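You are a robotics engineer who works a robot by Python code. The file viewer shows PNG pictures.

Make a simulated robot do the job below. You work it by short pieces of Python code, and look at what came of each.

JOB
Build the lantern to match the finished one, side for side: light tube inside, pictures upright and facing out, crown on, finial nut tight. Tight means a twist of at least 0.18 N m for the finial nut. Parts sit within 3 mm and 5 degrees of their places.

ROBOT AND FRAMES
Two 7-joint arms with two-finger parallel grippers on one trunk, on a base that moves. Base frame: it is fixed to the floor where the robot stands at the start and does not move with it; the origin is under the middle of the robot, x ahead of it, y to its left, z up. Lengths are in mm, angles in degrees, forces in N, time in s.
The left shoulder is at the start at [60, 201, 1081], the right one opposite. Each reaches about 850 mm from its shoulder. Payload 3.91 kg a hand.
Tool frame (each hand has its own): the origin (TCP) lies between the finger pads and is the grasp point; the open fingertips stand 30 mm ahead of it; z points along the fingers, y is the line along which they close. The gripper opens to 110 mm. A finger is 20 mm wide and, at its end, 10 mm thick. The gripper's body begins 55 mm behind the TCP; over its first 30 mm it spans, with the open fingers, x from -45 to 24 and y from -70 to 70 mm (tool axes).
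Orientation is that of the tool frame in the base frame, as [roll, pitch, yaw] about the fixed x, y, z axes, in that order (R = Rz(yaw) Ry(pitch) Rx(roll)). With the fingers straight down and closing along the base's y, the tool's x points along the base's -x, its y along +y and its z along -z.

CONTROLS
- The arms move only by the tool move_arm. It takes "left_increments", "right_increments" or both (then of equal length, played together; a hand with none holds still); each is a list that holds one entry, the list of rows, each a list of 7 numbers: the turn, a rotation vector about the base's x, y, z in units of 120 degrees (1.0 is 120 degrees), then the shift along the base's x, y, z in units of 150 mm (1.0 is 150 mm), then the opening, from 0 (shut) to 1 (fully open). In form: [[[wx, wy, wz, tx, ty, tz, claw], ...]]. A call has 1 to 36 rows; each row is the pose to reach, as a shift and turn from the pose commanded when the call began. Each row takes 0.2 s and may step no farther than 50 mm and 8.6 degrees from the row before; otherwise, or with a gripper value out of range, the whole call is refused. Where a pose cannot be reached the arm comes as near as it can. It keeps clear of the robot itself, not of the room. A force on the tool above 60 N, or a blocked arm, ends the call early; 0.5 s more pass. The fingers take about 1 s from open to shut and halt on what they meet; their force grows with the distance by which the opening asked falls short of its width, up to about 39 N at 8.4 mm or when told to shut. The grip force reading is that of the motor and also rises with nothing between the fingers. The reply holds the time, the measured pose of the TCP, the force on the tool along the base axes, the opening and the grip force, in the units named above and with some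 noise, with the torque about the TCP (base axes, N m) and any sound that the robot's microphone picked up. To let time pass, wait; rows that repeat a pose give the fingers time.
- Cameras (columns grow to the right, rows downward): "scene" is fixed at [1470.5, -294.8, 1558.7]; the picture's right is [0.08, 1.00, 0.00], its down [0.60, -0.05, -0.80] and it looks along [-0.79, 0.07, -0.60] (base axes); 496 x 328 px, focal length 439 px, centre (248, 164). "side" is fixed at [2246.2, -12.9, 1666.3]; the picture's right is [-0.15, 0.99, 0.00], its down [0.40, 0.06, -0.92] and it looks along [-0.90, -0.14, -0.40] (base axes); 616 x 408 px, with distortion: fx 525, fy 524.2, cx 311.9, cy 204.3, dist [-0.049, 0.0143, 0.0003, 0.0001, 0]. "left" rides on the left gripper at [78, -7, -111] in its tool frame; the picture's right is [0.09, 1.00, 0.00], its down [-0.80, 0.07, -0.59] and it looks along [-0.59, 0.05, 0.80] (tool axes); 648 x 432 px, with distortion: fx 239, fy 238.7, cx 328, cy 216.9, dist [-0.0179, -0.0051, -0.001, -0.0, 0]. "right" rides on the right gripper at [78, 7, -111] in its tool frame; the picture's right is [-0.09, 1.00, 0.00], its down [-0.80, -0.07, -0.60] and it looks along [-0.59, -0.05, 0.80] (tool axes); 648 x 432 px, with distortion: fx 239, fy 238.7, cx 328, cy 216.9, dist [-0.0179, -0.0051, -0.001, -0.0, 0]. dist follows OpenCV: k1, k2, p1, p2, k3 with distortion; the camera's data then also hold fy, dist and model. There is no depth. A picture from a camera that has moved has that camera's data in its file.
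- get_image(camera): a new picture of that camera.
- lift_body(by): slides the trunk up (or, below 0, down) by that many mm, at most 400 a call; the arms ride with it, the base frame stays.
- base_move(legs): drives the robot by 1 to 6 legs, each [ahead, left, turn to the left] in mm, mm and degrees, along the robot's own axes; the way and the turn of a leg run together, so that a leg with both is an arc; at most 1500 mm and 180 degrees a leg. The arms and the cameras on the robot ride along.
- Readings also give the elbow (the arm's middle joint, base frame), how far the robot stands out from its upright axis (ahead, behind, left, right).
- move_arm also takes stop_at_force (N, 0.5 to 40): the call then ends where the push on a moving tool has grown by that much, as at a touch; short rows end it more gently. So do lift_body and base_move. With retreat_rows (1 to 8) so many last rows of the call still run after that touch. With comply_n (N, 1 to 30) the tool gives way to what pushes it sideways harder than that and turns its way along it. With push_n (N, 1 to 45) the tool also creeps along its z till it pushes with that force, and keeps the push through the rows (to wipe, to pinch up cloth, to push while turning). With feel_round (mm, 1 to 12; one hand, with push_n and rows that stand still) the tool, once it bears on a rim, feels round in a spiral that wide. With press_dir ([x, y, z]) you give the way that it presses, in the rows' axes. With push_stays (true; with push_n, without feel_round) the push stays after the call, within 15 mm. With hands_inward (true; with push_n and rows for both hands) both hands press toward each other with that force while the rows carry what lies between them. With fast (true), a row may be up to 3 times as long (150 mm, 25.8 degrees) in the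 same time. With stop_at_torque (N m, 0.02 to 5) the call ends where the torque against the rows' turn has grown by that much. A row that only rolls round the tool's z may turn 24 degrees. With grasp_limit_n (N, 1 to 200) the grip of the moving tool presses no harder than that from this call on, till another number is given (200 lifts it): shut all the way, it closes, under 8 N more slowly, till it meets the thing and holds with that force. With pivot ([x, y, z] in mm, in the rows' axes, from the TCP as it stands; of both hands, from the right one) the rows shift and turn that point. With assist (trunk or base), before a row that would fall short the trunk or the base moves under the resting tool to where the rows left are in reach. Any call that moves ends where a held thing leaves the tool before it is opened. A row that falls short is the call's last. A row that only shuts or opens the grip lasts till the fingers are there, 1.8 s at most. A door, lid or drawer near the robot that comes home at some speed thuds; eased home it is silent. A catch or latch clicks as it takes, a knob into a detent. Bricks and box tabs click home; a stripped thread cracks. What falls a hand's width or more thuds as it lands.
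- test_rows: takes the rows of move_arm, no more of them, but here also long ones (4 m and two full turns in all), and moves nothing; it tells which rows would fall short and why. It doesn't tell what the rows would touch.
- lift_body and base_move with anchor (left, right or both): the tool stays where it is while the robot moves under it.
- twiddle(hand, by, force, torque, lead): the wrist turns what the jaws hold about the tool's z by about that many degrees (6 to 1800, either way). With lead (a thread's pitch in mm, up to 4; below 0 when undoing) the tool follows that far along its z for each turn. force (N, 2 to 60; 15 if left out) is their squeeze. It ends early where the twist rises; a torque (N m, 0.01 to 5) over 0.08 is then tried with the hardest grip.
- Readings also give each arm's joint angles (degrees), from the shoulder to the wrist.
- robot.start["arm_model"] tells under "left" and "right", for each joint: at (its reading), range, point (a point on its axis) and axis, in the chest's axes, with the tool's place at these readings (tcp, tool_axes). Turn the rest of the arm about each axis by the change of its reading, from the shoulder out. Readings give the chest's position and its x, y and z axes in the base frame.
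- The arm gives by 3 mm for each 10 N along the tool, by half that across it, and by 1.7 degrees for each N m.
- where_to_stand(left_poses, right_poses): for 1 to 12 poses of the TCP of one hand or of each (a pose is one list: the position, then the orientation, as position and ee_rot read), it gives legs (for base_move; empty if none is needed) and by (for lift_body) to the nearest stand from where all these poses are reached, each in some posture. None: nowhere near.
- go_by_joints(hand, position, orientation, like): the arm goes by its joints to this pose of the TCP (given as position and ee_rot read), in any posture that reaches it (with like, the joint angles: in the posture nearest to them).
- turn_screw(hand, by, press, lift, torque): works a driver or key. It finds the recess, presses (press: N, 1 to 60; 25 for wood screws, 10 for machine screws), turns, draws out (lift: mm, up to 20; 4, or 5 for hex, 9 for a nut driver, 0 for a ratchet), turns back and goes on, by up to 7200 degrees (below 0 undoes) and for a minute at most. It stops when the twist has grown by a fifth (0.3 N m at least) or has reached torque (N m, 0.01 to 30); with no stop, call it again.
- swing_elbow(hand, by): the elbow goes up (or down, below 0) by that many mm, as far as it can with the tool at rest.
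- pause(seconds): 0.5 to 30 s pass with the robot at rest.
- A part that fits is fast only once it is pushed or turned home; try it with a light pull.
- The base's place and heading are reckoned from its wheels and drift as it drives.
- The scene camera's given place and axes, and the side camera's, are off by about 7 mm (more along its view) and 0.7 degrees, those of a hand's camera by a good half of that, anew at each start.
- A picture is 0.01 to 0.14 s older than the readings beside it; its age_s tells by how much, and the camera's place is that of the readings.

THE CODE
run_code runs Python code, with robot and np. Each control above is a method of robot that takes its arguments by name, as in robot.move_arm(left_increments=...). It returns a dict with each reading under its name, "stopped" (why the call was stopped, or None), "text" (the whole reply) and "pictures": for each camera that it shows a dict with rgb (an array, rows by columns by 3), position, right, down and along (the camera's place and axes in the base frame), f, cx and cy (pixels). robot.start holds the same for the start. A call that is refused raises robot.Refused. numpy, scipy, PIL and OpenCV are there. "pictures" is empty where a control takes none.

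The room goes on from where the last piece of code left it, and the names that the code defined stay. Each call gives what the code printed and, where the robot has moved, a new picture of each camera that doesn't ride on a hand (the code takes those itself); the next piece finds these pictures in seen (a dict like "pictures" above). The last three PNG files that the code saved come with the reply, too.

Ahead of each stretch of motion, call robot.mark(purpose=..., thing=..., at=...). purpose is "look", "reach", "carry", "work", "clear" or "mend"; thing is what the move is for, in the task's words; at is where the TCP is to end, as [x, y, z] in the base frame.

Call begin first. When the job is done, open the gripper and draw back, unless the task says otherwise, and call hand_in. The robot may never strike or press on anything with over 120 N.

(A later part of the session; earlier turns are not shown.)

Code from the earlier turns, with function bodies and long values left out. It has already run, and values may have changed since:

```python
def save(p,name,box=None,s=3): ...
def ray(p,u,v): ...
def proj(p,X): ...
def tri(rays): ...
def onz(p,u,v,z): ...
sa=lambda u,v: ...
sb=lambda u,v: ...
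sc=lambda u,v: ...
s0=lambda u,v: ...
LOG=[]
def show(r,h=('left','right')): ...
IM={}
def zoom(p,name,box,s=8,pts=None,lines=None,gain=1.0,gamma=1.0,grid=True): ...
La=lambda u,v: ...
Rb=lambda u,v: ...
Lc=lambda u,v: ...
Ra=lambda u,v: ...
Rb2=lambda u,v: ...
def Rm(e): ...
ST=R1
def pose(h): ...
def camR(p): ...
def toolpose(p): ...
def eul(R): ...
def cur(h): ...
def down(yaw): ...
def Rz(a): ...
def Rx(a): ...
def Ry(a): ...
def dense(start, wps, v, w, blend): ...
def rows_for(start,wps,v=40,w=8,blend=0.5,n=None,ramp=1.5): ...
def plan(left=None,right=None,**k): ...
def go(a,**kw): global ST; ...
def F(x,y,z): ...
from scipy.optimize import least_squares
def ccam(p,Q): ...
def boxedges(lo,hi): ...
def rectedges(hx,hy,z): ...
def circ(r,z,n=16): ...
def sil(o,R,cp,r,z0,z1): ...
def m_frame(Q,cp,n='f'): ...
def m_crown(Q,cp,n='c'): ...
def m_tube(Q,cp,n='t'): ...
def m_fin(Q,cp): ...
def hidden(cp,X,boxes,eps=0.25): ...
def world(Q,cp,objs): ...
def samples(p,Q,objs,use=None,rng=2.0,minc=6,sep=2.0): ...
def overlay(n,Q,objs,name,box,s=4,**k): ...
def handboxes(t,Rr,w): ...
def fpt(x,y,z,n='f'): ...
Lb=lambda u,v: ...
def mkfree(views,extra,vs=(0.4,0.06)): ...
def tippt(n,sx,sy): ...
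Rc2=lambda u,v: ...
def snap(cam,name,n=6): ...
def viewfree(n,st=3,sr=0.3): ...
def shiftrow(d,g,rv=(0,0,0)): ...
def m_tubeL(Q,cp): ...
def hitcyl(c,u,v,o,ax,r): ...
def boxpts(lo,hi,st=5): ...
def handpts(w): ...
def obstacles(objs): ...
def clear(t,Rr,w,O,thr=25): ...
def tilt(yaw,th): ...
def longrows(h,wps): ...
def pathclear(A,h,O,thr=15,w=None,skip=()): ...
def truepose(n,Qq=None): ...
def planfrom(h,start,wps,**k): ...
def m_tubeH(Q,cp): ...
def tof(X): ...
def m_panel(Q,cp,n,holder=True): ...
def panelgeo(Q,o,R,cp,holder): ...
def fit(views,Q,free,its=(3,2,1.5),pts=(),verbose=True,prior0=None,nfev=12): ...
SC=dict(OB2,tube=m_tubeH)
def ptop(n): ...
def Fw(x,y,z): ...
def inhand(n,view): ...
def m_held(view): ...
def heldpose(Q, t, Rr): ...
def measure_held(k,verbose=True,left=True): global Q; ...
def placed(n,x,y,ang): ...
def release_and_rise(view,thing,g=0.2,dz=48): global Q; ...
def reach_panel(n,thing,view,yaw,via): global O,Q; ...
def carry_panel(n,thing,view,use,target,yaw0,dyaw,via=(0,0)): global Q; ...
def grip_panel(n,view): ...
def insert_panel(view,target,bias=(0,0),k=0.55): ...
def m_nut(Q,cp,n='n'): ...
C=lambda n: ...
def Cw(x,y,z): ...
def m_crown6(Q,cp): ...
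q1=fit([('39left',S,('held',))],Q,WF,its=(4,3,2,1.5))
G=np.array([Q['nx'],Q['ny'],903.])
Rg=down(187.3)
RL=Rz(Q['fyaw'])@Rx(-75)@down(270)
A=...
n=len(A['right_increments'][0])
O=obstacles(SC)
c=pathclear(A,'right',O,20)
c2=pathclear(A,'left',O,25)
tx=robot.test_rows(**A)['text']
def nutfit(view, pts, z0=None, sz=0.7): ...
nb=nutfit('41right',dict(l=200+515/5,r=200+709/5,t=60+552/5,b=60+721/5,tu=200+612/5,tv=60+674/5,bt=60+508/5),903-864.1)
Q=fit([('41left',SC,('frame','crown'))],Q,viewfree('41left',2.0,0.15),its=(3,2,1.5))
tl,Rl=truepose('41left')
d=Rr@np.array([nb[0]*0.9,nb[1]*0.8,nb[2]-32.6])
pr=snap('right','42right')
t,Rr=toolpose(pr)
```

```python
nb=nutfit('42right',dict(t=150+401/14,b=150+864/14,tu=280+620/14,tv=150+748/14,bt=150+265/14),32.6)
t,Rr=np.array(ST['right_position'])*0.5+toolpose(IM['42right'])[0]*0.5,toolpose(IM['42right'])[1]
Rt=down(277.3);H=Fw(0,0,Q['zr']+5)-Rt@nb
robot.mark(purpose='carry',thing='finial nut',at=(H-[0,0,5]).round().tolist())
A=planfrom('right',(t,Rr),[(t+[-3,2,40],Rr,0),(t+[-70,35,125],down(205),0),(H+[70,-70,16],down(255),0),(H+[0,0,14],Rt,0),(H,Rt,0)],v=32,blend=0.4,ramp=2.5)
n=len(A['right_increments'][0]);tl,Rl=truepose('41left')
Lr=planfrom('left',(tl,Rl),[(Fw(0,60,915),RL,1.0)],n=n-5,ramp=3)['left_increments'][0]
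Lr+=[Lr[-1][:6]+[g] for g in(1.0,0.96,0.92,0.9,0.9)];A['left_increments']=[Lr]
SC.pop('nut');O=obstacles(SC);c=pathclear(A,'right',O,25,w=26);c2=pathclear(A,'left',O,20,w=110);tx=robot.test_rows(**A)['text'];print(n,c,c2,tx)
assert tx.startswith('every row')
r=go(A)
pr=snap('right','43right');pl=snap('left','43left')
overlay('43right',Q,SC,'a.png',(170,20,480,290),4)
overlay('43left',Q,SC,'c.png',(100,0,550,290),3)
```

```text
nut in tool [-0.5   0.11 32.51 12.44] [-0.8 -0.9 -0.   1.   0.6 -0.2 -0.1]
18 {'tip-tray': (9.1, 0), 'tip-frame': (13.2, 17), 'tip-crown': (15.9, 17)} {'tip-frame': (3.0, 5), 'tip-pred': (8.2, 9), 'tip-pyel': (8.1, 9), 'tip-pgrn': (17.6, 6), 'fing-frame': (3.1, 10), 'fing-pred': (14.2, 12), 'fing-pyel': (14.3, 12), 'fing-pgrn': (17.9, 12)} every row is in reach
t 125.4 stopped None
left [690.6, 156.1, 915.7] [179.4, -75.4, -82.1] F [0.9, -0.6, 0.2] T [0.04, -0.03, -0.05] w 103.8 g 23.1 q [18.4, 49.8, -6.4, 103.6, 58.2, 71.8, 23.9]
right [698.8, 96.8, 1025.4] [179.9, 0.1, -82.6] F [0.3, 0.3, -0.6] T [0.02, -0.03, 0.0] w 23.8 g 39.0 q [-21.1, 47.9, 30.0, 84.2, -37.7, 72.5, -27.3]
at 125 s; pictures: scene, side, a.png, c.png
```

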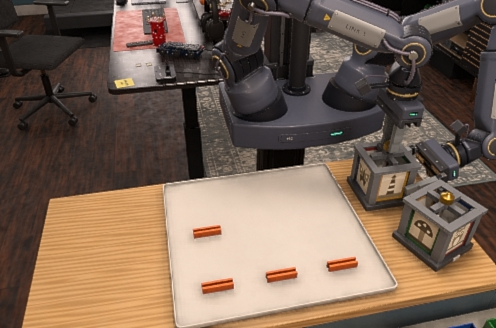

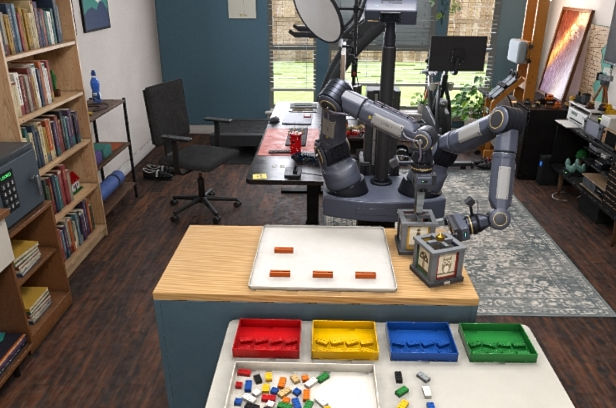

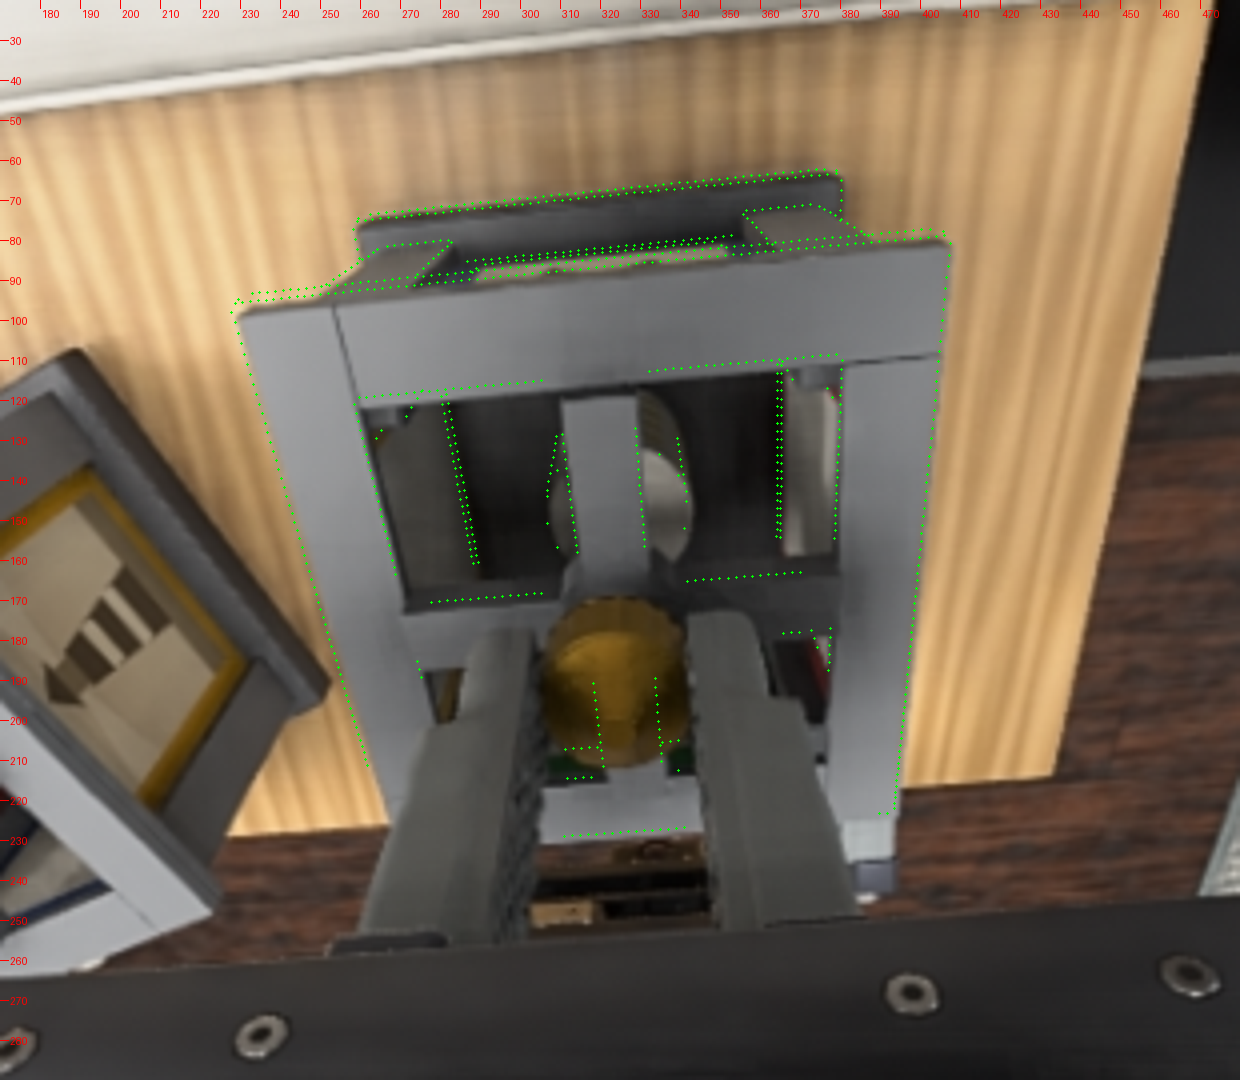

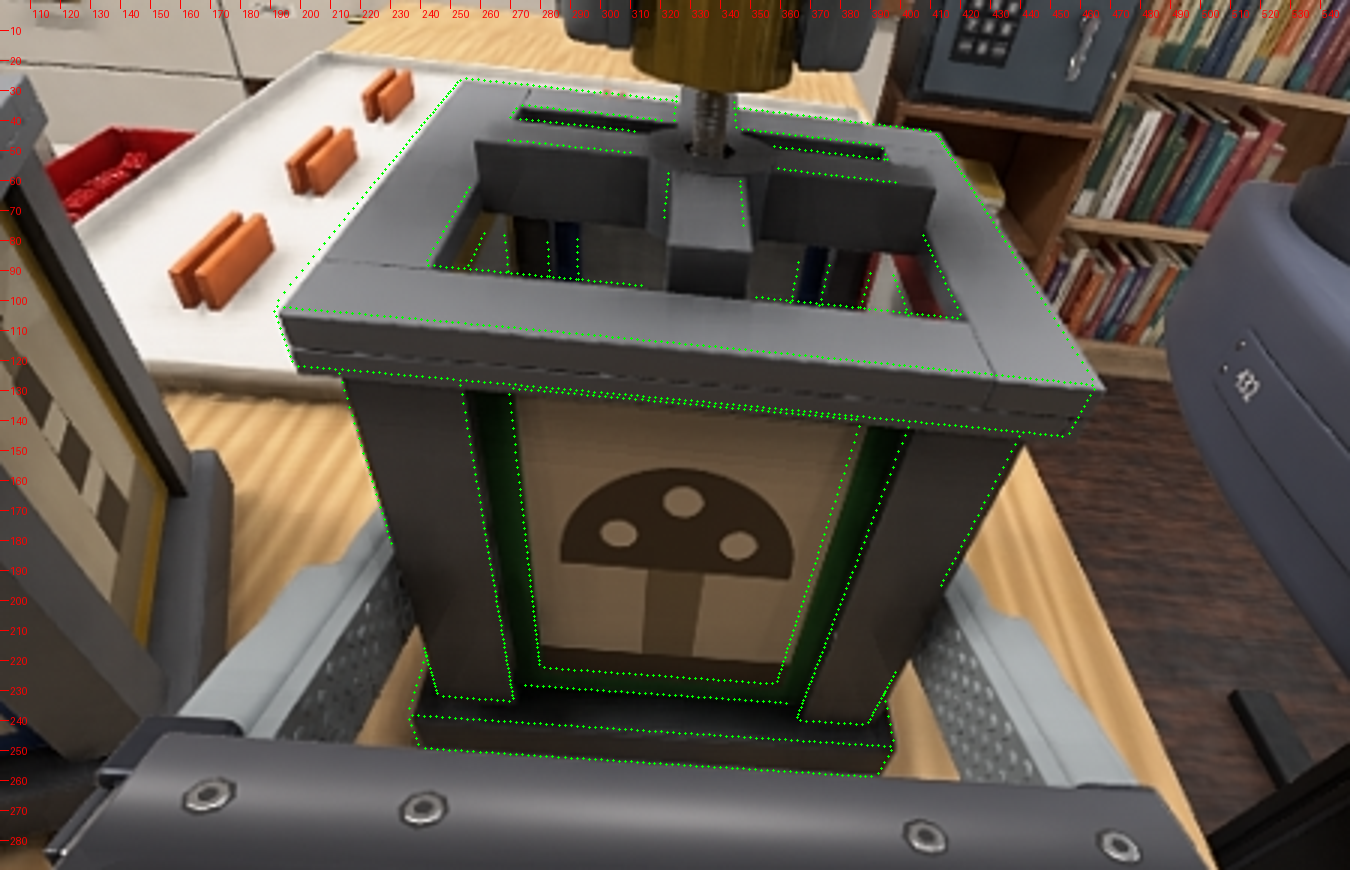

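```python
VV=[('43right',SC,('frame','crown')),('43left',SC,('frame','crown'))]
Q=fit(VV,Q,{**viewfree('43right',2.0,0.15),**viewfree('43left',2.0,0.15)},its=(4,3,2))
Q=fit(VV+[('41left',SC,('frame','crown'))][:0],Q,{**viewfree('43right',1.0,0.1),**viewfree('43left',1.0,0.1),'wx':0.5,'wy':0.5,'wz':0.4,'wyaw':0.3},its=(2,1.5))
t,Rr=truepose('43right');o=t+Rr@nb;print('nut bottom',tof(o).round(2),eul(Rr),'crown',tof([Q['wx'],Q['wy'],Q['wz']]).round(2))
Q.update(nx=o[0],ny=o[1],nz=o[2],nr=12.95)
SN=dict(SC,nut=m_nut)
q=fit([('43left',SN,('nut',))],Q,dict(nx=2,ny=0.6,nz=1,nr=0.2),its=(2,1.5));print(tof([q['nx'],q['ny'],q['nz']]).round(2))
overlay('43left',q,SN,'a.png',(295,0,380,65),14)
zoom(IM['43left'],'b.png',(295,0,380,65),14,pts=proj(ccam(IM['43left'],Q),[Fw(x,0,z) for x in(-3,3) for z in(980,984)]))
```

```text
43right/crown:425,0.20 43right/frame:39,0.87 43left/crown:618,0.26 43left/frame:308,0.65
43right_tx 0.48(0.28), 43right_ty -1.92(0.24), 43right_tz -0.75(0.15), 43right_rx 0.18(0.08), 43right_ry -0.01(0.08), 43right_rz -0.25(0.04), 43left_tx 0.85(0.13), 43left_ty -1.17(0.05), 43left_tz 0.47(0.05), 43left_rx 0.16(0.02), 43left_ry -0.14(0.03), 43left_rz -0.02(0.05)
43right/crown:429,0.18 43right/frame:42,0.45 43left/crown:642,0.22 43left/frame:302,0.31
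43right_tx 0.18(0.27), 43right_ty -1.70(0.23), 43right_tz -2.48(0.21), 43right_rx 0.21(0.07), 43right_ry -0.03(0.07), 43right_rz -0.25(0.06), 43left_tx 0.89(0.13), 43left_ty -1.04(0.07), 43left_tz -1.51(0.16), 43left_rx 0.11(0.02), 43left_ry -0.13(0.03), 43left_rz -0.09(0.06), wx 698.81(0.05), wy 96.92(0.09), wz 961.86(0.14), wyaw 7.22(0.06)
nut bottom [-7.0000e-02  8.1000e-01  9.9035e+02] [179.93036537   0.25490385 -82.7905271 ] crown [-4.8000e-01  6.3000e-01  9.6186e+02]
43left/nut:12,0.26
nx 698.80(0.17), ny 97.25(0.59), nz 990.35(1.00), nr 13.07(0.15)
[-4.6000e-01  9.6000e-01  9.9035e+02]
at 125 s; pictures: a.png, b.png
```

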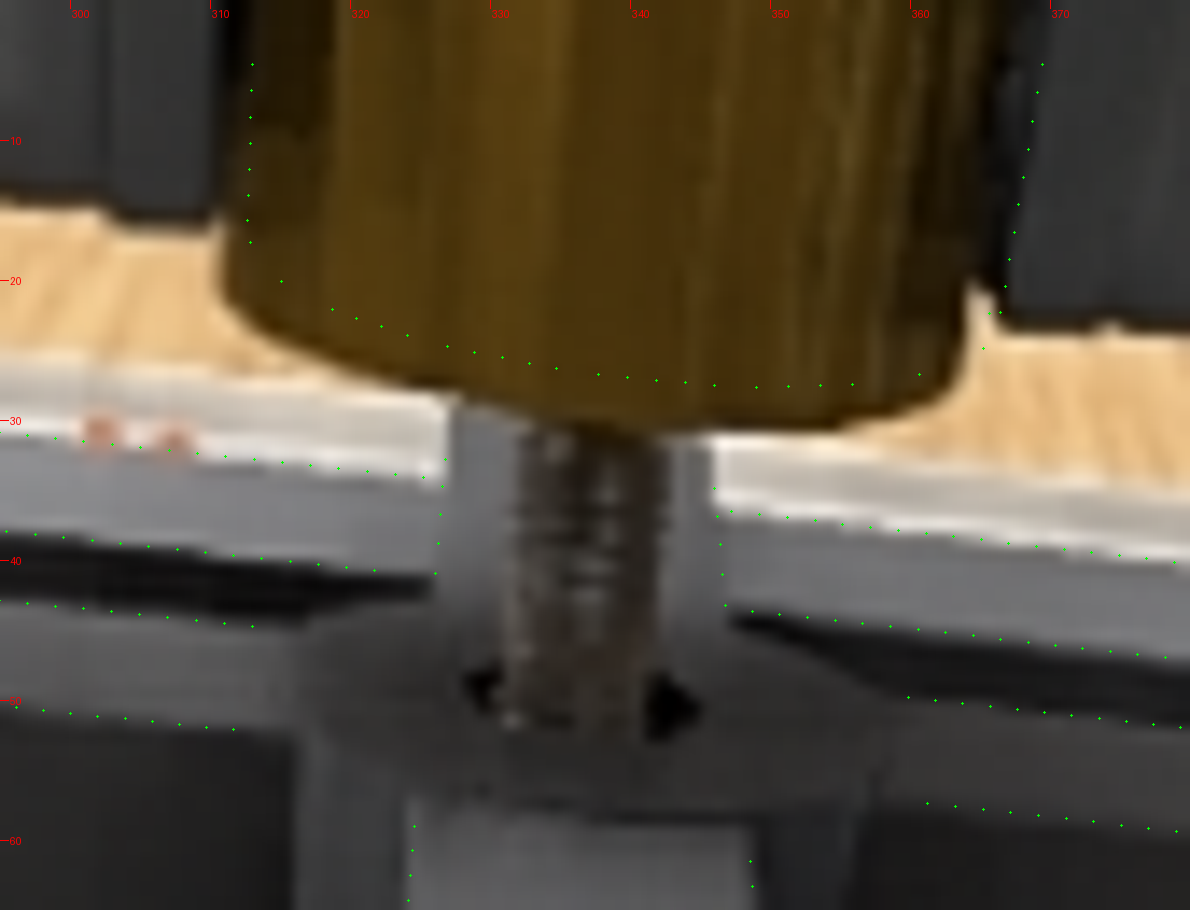

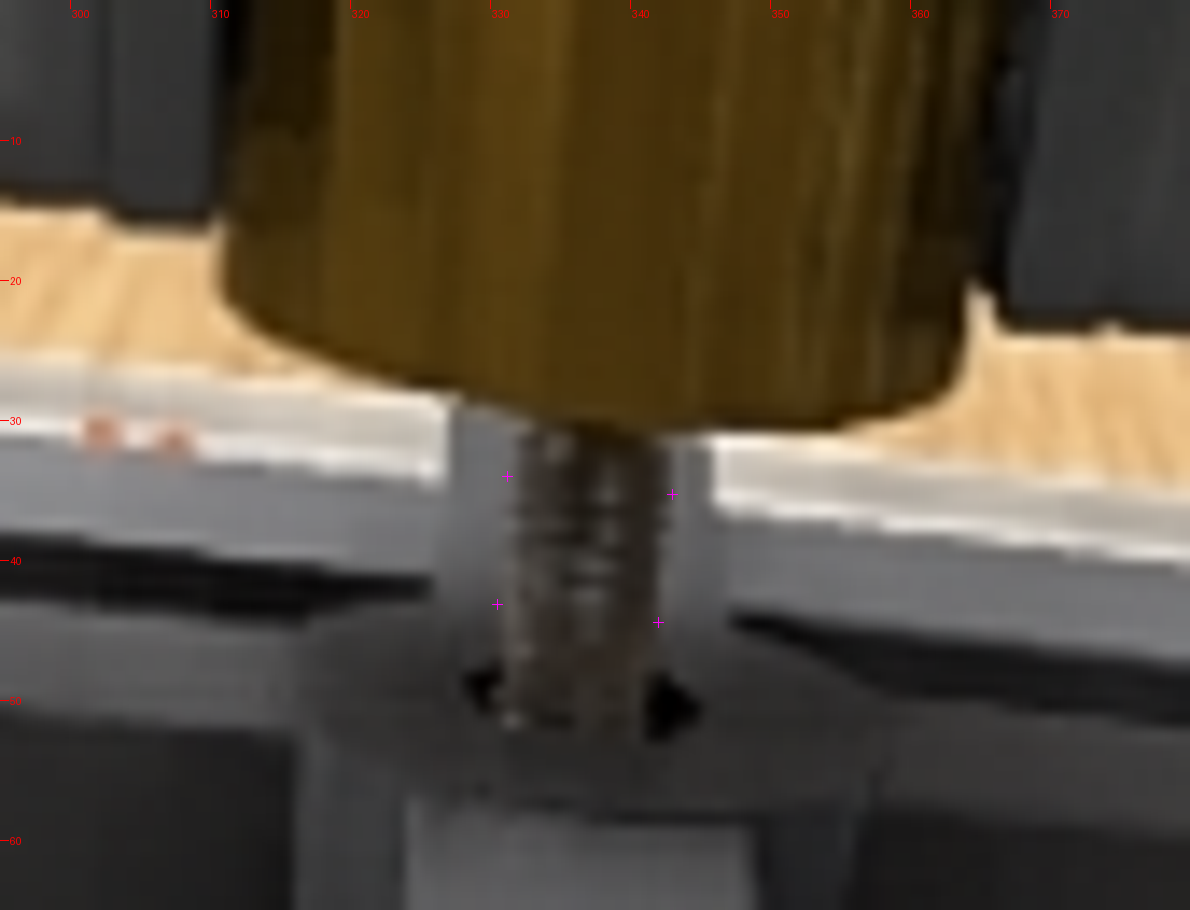

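```python
overlay('43left',Q,SC,'a.png',(180,90,480,275),4.5,gamma=0.6)
q=fit([('41left',SC,('frame','crown'))],Q,{**viewfree('41left',1.0,0.1),'wx':0.5,'wy':0.5,'wz':1,'wyaw':0.3},its=(3,2,1.5))
overlay('41left',q,SC,'b.png',(200,70,450,240),5,gamma=0.6)
zoom(IM['43left'],'c.png',(220,200,420,270),7,gamma=0.5)
```

```text
41left/crown:528,0.27 41left/frame:328,0.30
41left_tx 0.43(0.22), 41left_ty -0.82(0.11), 41left_tz 0.83(0.19), 41left_rx -0.07(0.03), 41left_ry 0.00(0.03), 41left_rz -0.16(0.08), wx 698.79(0.07), wy 96.87(0.16), wz 963.98(0.17), wyaw 7.25(0.10)
at 125 s; pictures: a.png, b.png, c.png
```

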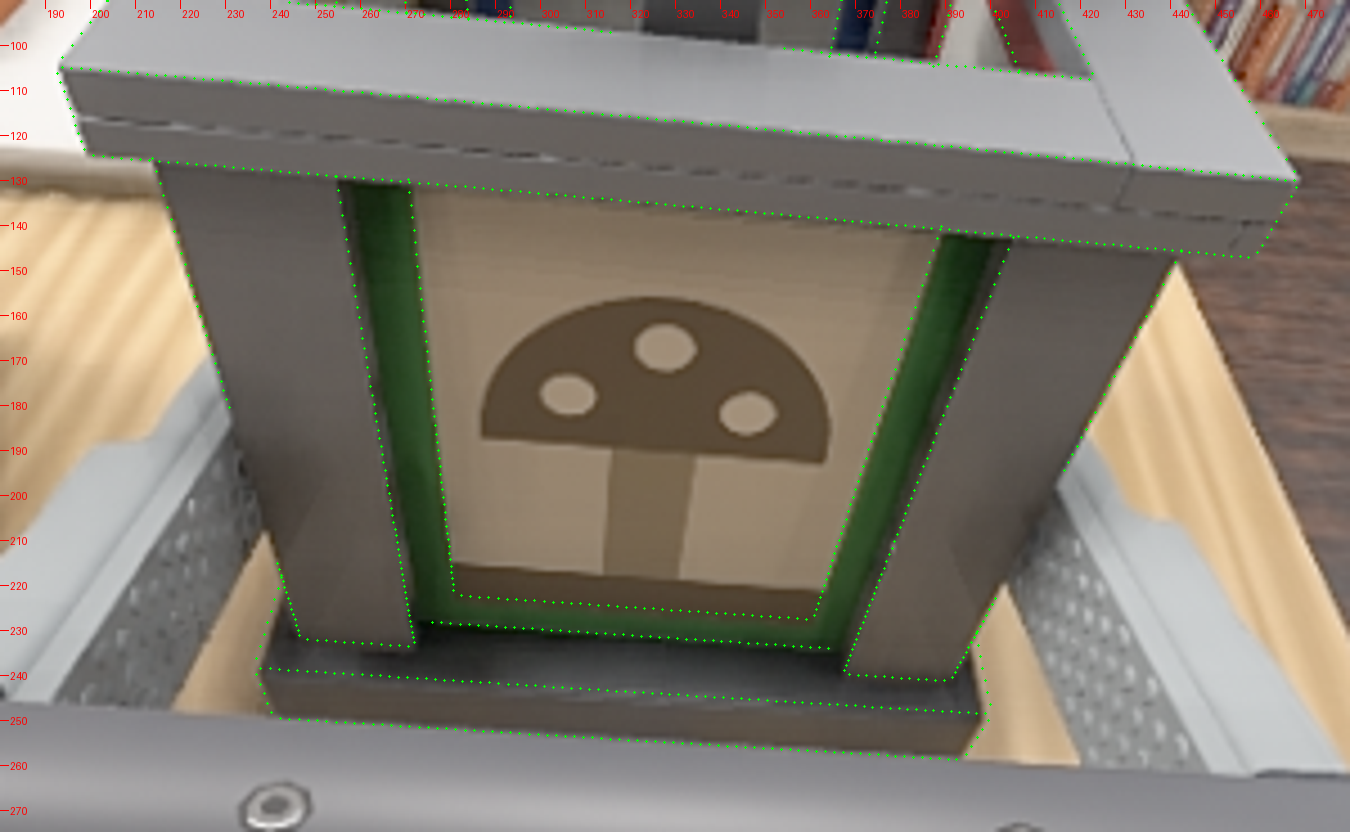

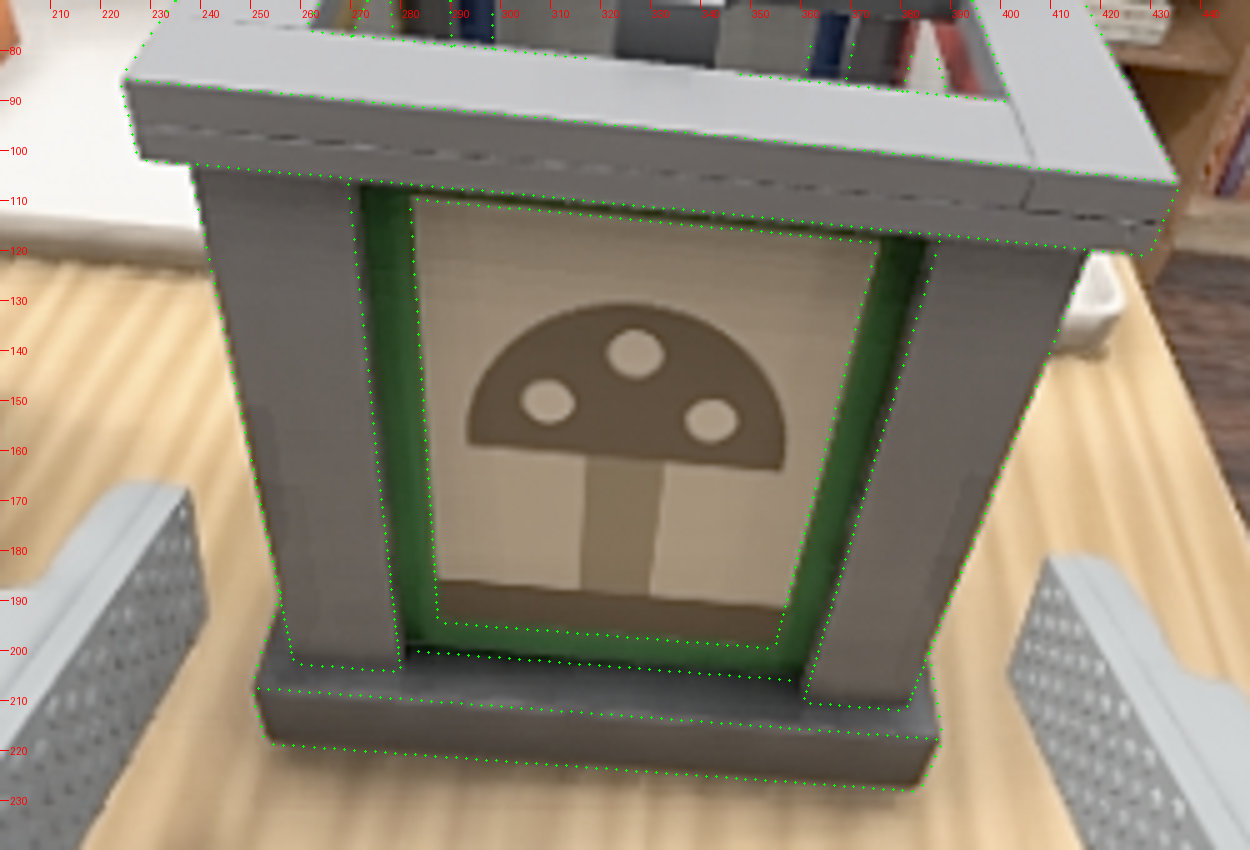

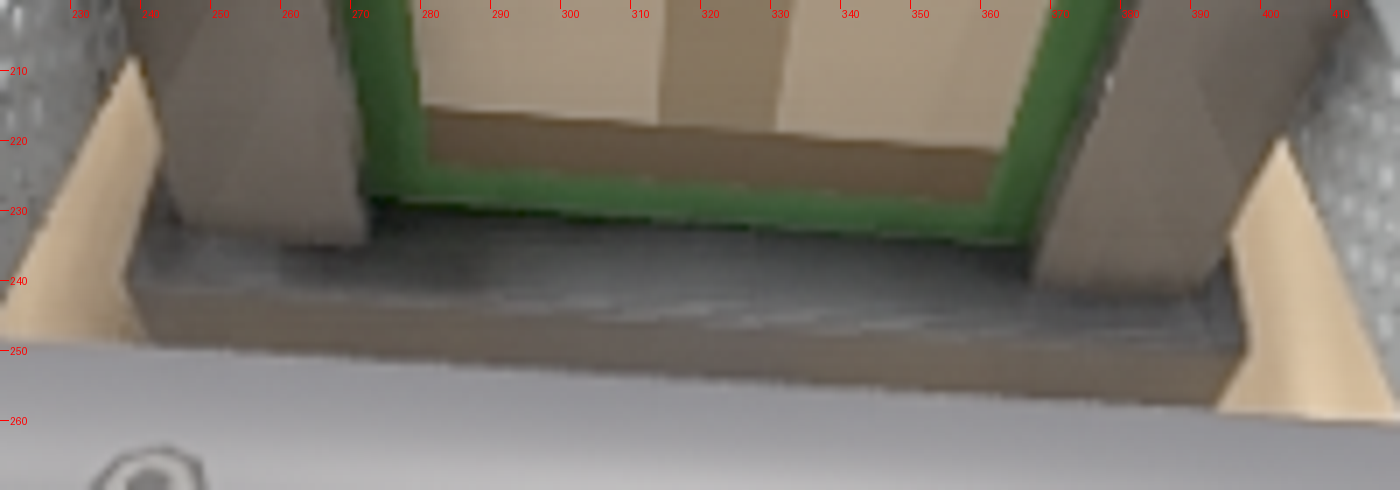

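```python
Q.update({k:q[k] for k in('wx','wy','wz','wyaw')})
for v in('43right','43left'):
    Q[v+'_tz']+=2.1
    Q=fit([(v,SC,('crown',))],Q,viewfree(v,1.0,0.1),its=(2,1.5))
t,Rr=truepose('43right');o=t+Rr@nb;e=tof(o);print(e.round(2),eul(Rr))
d=Rz(Q['fyaw'])@np.array([-0.35,-e[1]*0.9,0])
zc=ST['right_position'][2]-(e[2]-Q['zr']);print('reading z with the nut face at the rod tip',zc)
robot.mark(purpose='carry',thing='finial nut',at=[699,96,1018])
r=go({'right_increments':[[shiftrow(d+[0,0,-z],0) for z in(1,2.5,4,5.5,7,8.5,10,11)]]},stop_at_force=3)
pr=snap('right','44right');pl=snap('left','44left')
zoom(pl,'a.png',(295,0,380,65),14)
```

```text
43right/crown:428,0.18
43right_tx 0.10(0.27), 43right_ty -1.70(0.22), 43right_tz -0.31(0.15), 43right_rx 0.18(0.08), 43right_ry -0.05(0.08), 43right_rz -0.25(0.04)
43left/crown:619,0.20
43left_tx 0.82(0.13), 43left_ty -1.04(0.06), 43left_tz 0.61(0.07), 43left_rx 0.10(0.02), 43left_ry -0.12(0.03), 43left_rz -0.07(0.04)
[-1.4000e-01  8.1000e-01  9.9252e+02] [179.94932039   0.22822373 -82.7880081 ]
reading z with the nut face at the rod tip 1019.7838880747737
t 127.2 stopped stopped in row 7 (right hand): the force on the tool changed by as much as was asked; the commanded pose now lies on the row's line, as far along as the tool got
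right [699.5, 95.3, 1016.0] [179.9, 0.1, -82.7] F [-0.3, -0.4, -1.3] T [-0.05, 0.02, 0.01] w 23.5 g 38.9 q [-20.8, 48.2, 29.6, 85.2, -38.0, 71.3, -27.1]
at 127 s; pictures: scene, side, a.png
```

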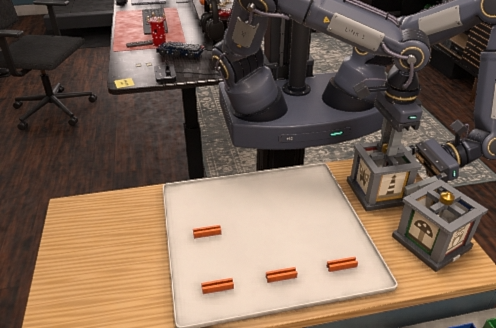

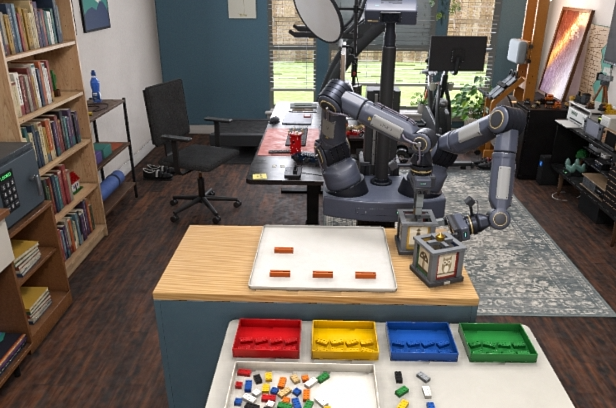

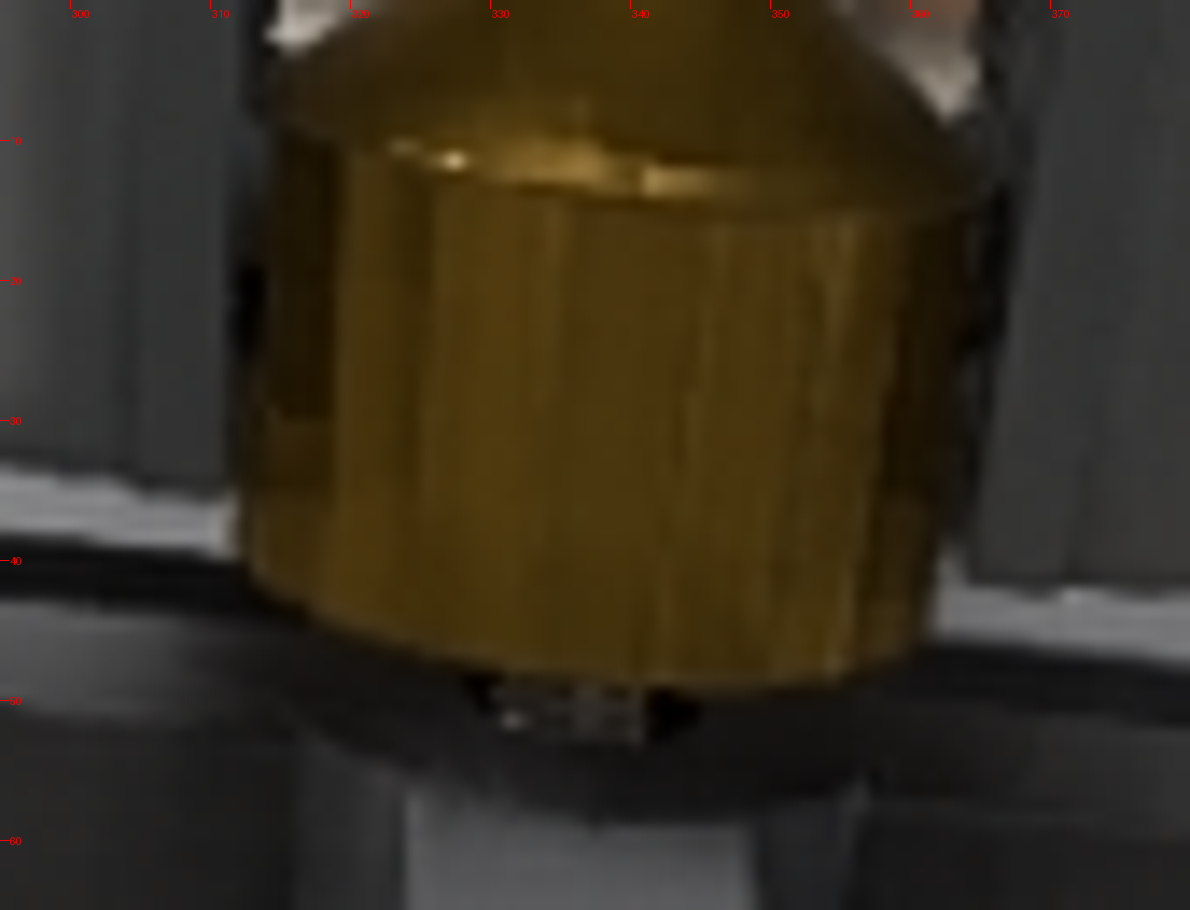

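```python
robot.mark(purpose='work',thing='finial nut',at=[699,96,1012])
rows=[shiftrow((0,0,0),0,(0,0,-a)) for a in(10,30,52,74,96,118,140,160,172)]
A={'right_increments':[rows]};print(robot.test_rows(**A)['text'])
r=go(A,push_n=4,stop_at_torque=0.2);print(r['text'].split('chest axes')[1]);show(r,['left'])
pl=snap('left','45left');pr=snap('right','45right')
zoom(pl,'a.png',(295,0,380,65),14,gamma=0.8);zoom(pr,'b.png',(170,20,480,290),3.5)
```

```text
every row is in reach
t 129.5 stopped None
right [699.4, 95.7, 1015.5] [180.0, -0.2, 105.4] F [-2.8, -1.1, 2.6] T [0.02, -0.04, 0.01] w 23.5 g 39.3 q [-46.9, 45.1, -11.3, 85.2, -8.5, 62.8, 124.0]
: [[0.993, 0.1183, -0.0018], [-0.1183, 0.993, -0.0009], [0.0017, 0.0012, 1.0]]
t 129.5 stopped None
left [690.5, 156.2, 915.7] [179.4, -75.3, -82.2] F [0.4, 0.8, -0.3] T [0.05, -0.03, 0.0] w 103.8 g 23.3 q [18.3, 49.9, -6.4, 103.5, 58.2, 71.8, 24.0]
at 130 s; pictures: scene, side, a.png, b.png
```

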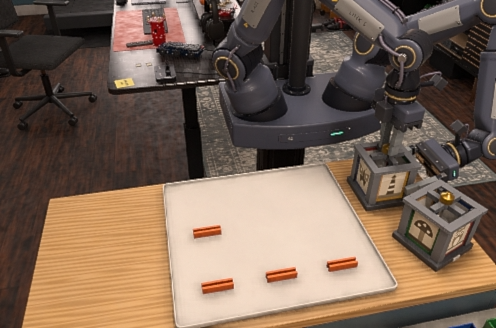

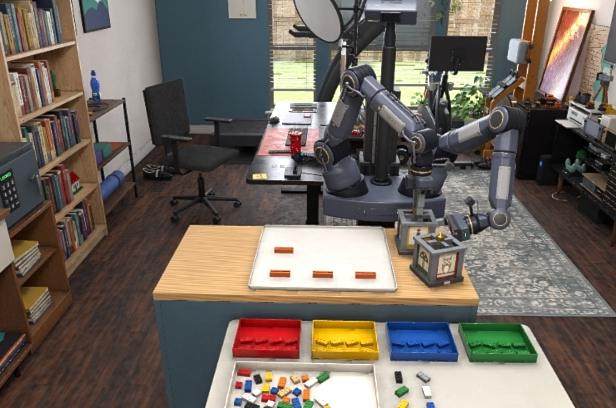

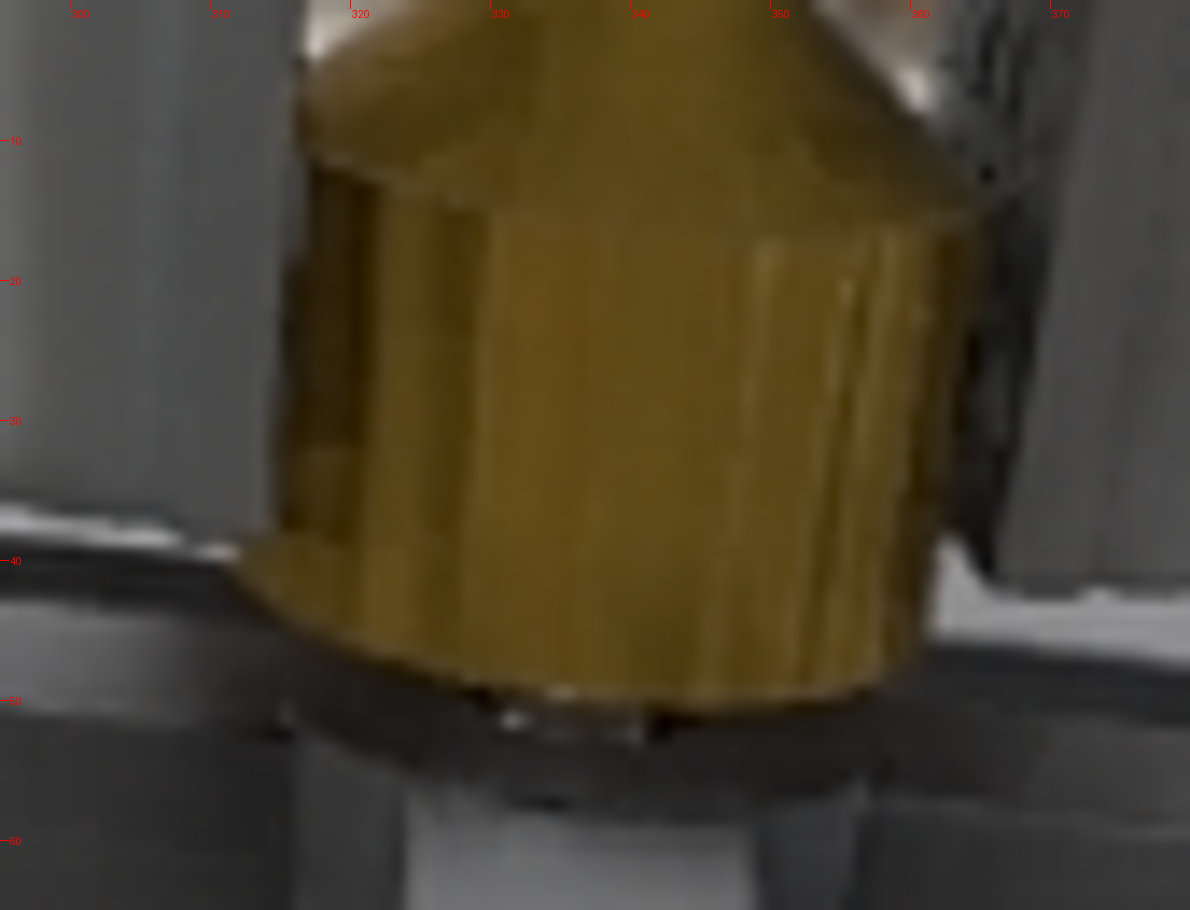

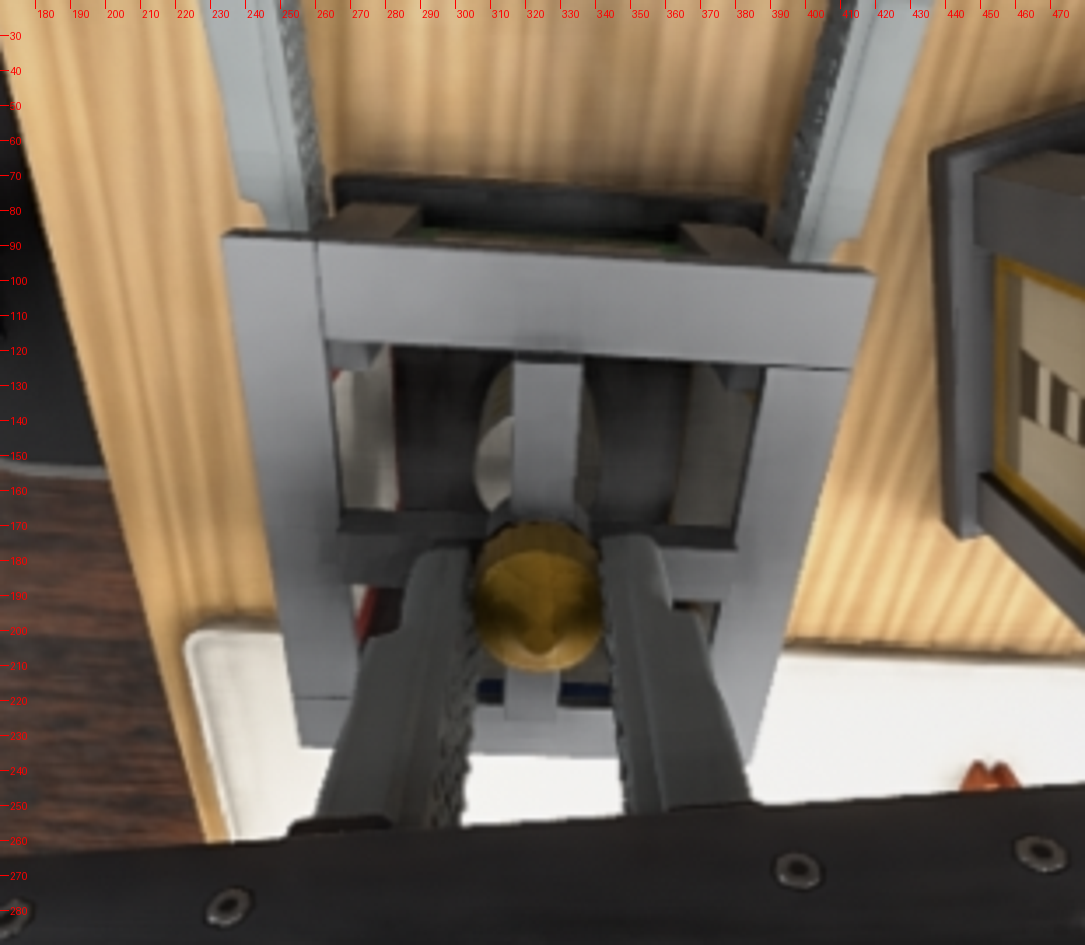

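```python
r=robot.twiddle(hand='right',by=720,force=15,torque=0.28,lead=1.0);ST=r;LOG.append(r)
show(r);print(r['text'].split('chest axes')[1])
pl=snap('left','46left');pr=snap('right','46right')
zoom(pl,'a.png',(295,0,380,65),14,gamma=0.8);zoom(pr,'b.png',(170,20,480,290),3.5)
```

```text
t 175.7 stopped None
left [690.5, 156.2, 915.7] [179.5, -75.3, -82.2] F [1.4, -0.2, 0.5] T [0.01, -0.02, -0.06] w 103.8 g 23.5 q [18.4, 49.9, -6.4, 103.6, 58.3, 71.8, 23.9]
right [698.6, 95.8, 1014.3] [-179.8, 0.2, 105.5] F [-0.5, -0.4, 0.3] T [0.02, 0.02, 0.0] w 37.9 g 0.1 q [-57.1, 48.0, -27.5, 85.3, 4.3, 62.4, 114.7]
: [[0.993, 0.1184, -0.0021], [-0.1184, 0.993, -0.0011], [0.002, 0.0013, 1.0]]
fingers rolled: 720.0
strokes: 5
at 176 s; pictures: scene, side, a.png, b.png
```

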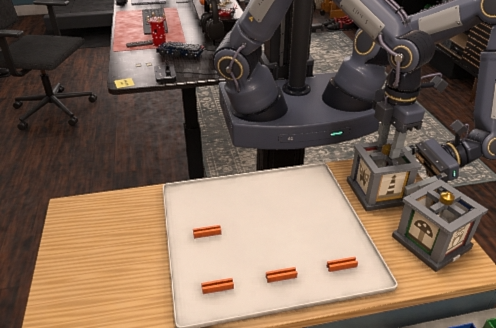

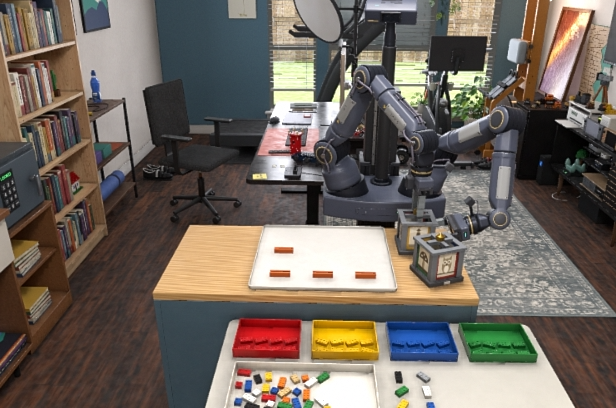

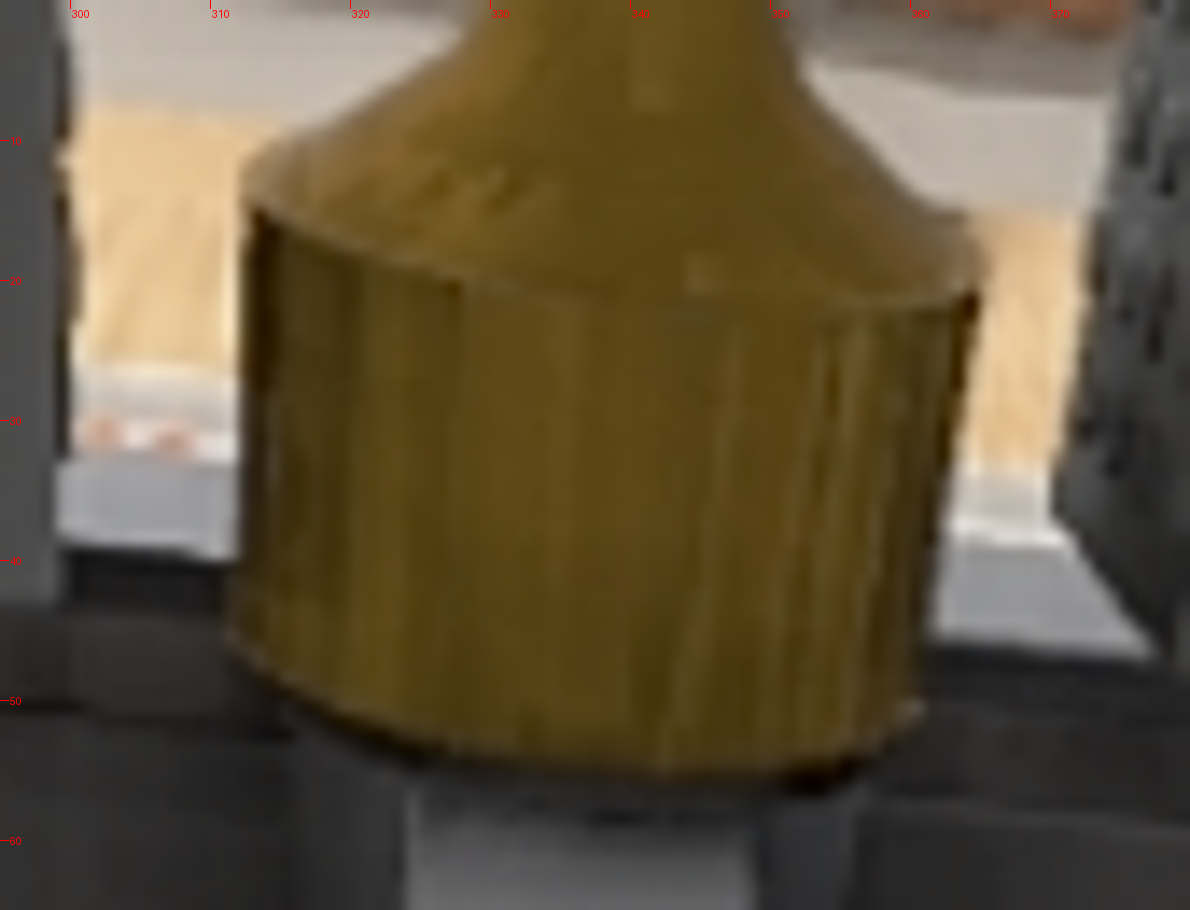

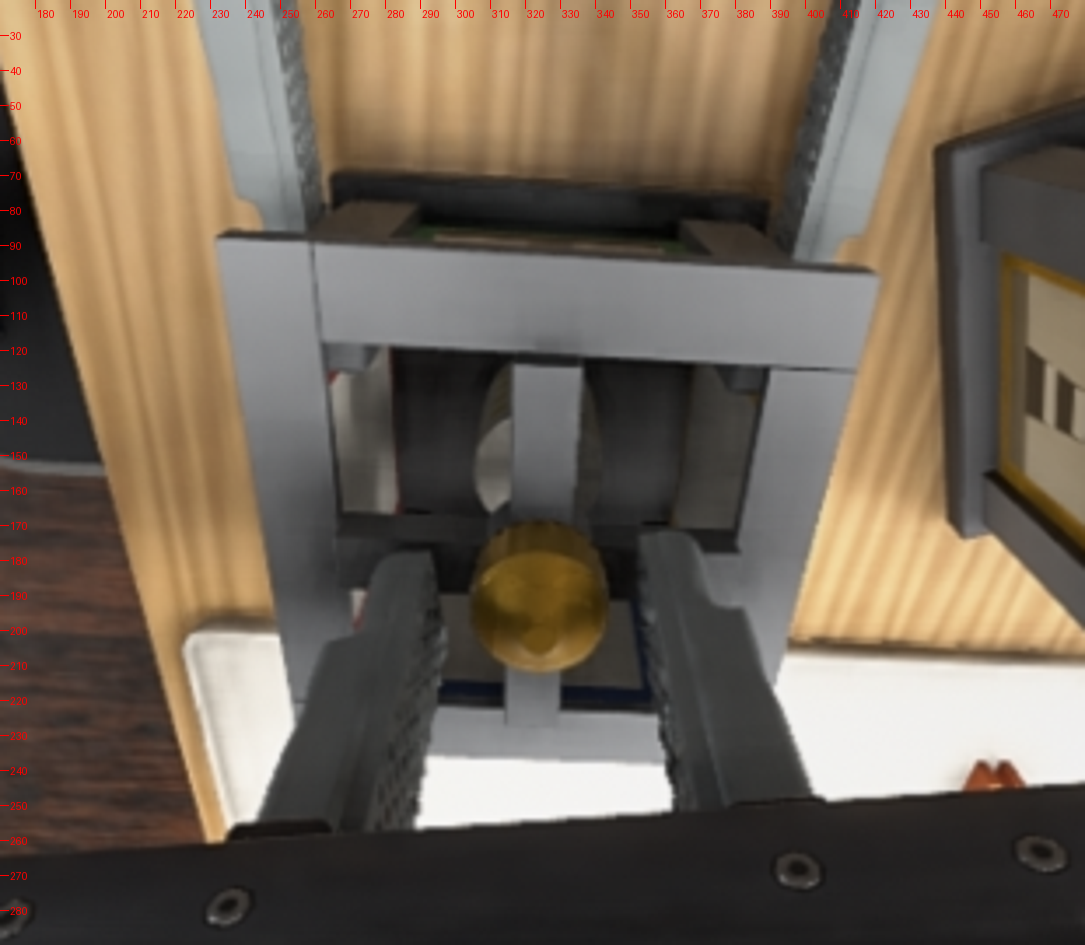

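```python
r=robot.twiddle(hand='right',by=1080,force=15,torque=0.28,lead=1.0);ST=r;LOG.append(r)
show(r);print(r['text'].split('chest axes')[1])
pl=snap('left','47left');pr=snap('right','47right')
zoom(pl,'a.png',(295,0,380,65),14,gamma=0.8);zoom(pr,'b.png',(170,20,480,290),3.5)
```

```text
t 222.1 stopped the twist at the wrist rose to the torque asked for
left [690.4, 156.2, 915.7] [179.6, -75.2, -82.4] F [1.2, -0.4, -0.4] T [0.01, -0.07, 0.02] w 103.8 g 23.0 q [18.4, 49.9, -6.4, 103.6, 58.3, 71.8, 23.9]
right [699.0, 97.0, 1014.0] [-179.7, 0.0, 72.3] F [-0.7, -0.4, 0.1] T [0.02, -0.03, 0.02] w 37.4 g 0.0 q [-61.4, 50.3, -35.1, 84.9, 11.3, 63.2, 142.7]
: [[0.993, 0.1184, -0.0021], [-0.1184, 0.993, -0.0011], [0.0019, 0.0013, 1.0]]
fingers rolled: 564.0
strokes: 5
stopped: the twist at the wrist rose to the torque asked for
at 222 s; pictures: scene, side, a.png, b.png
```

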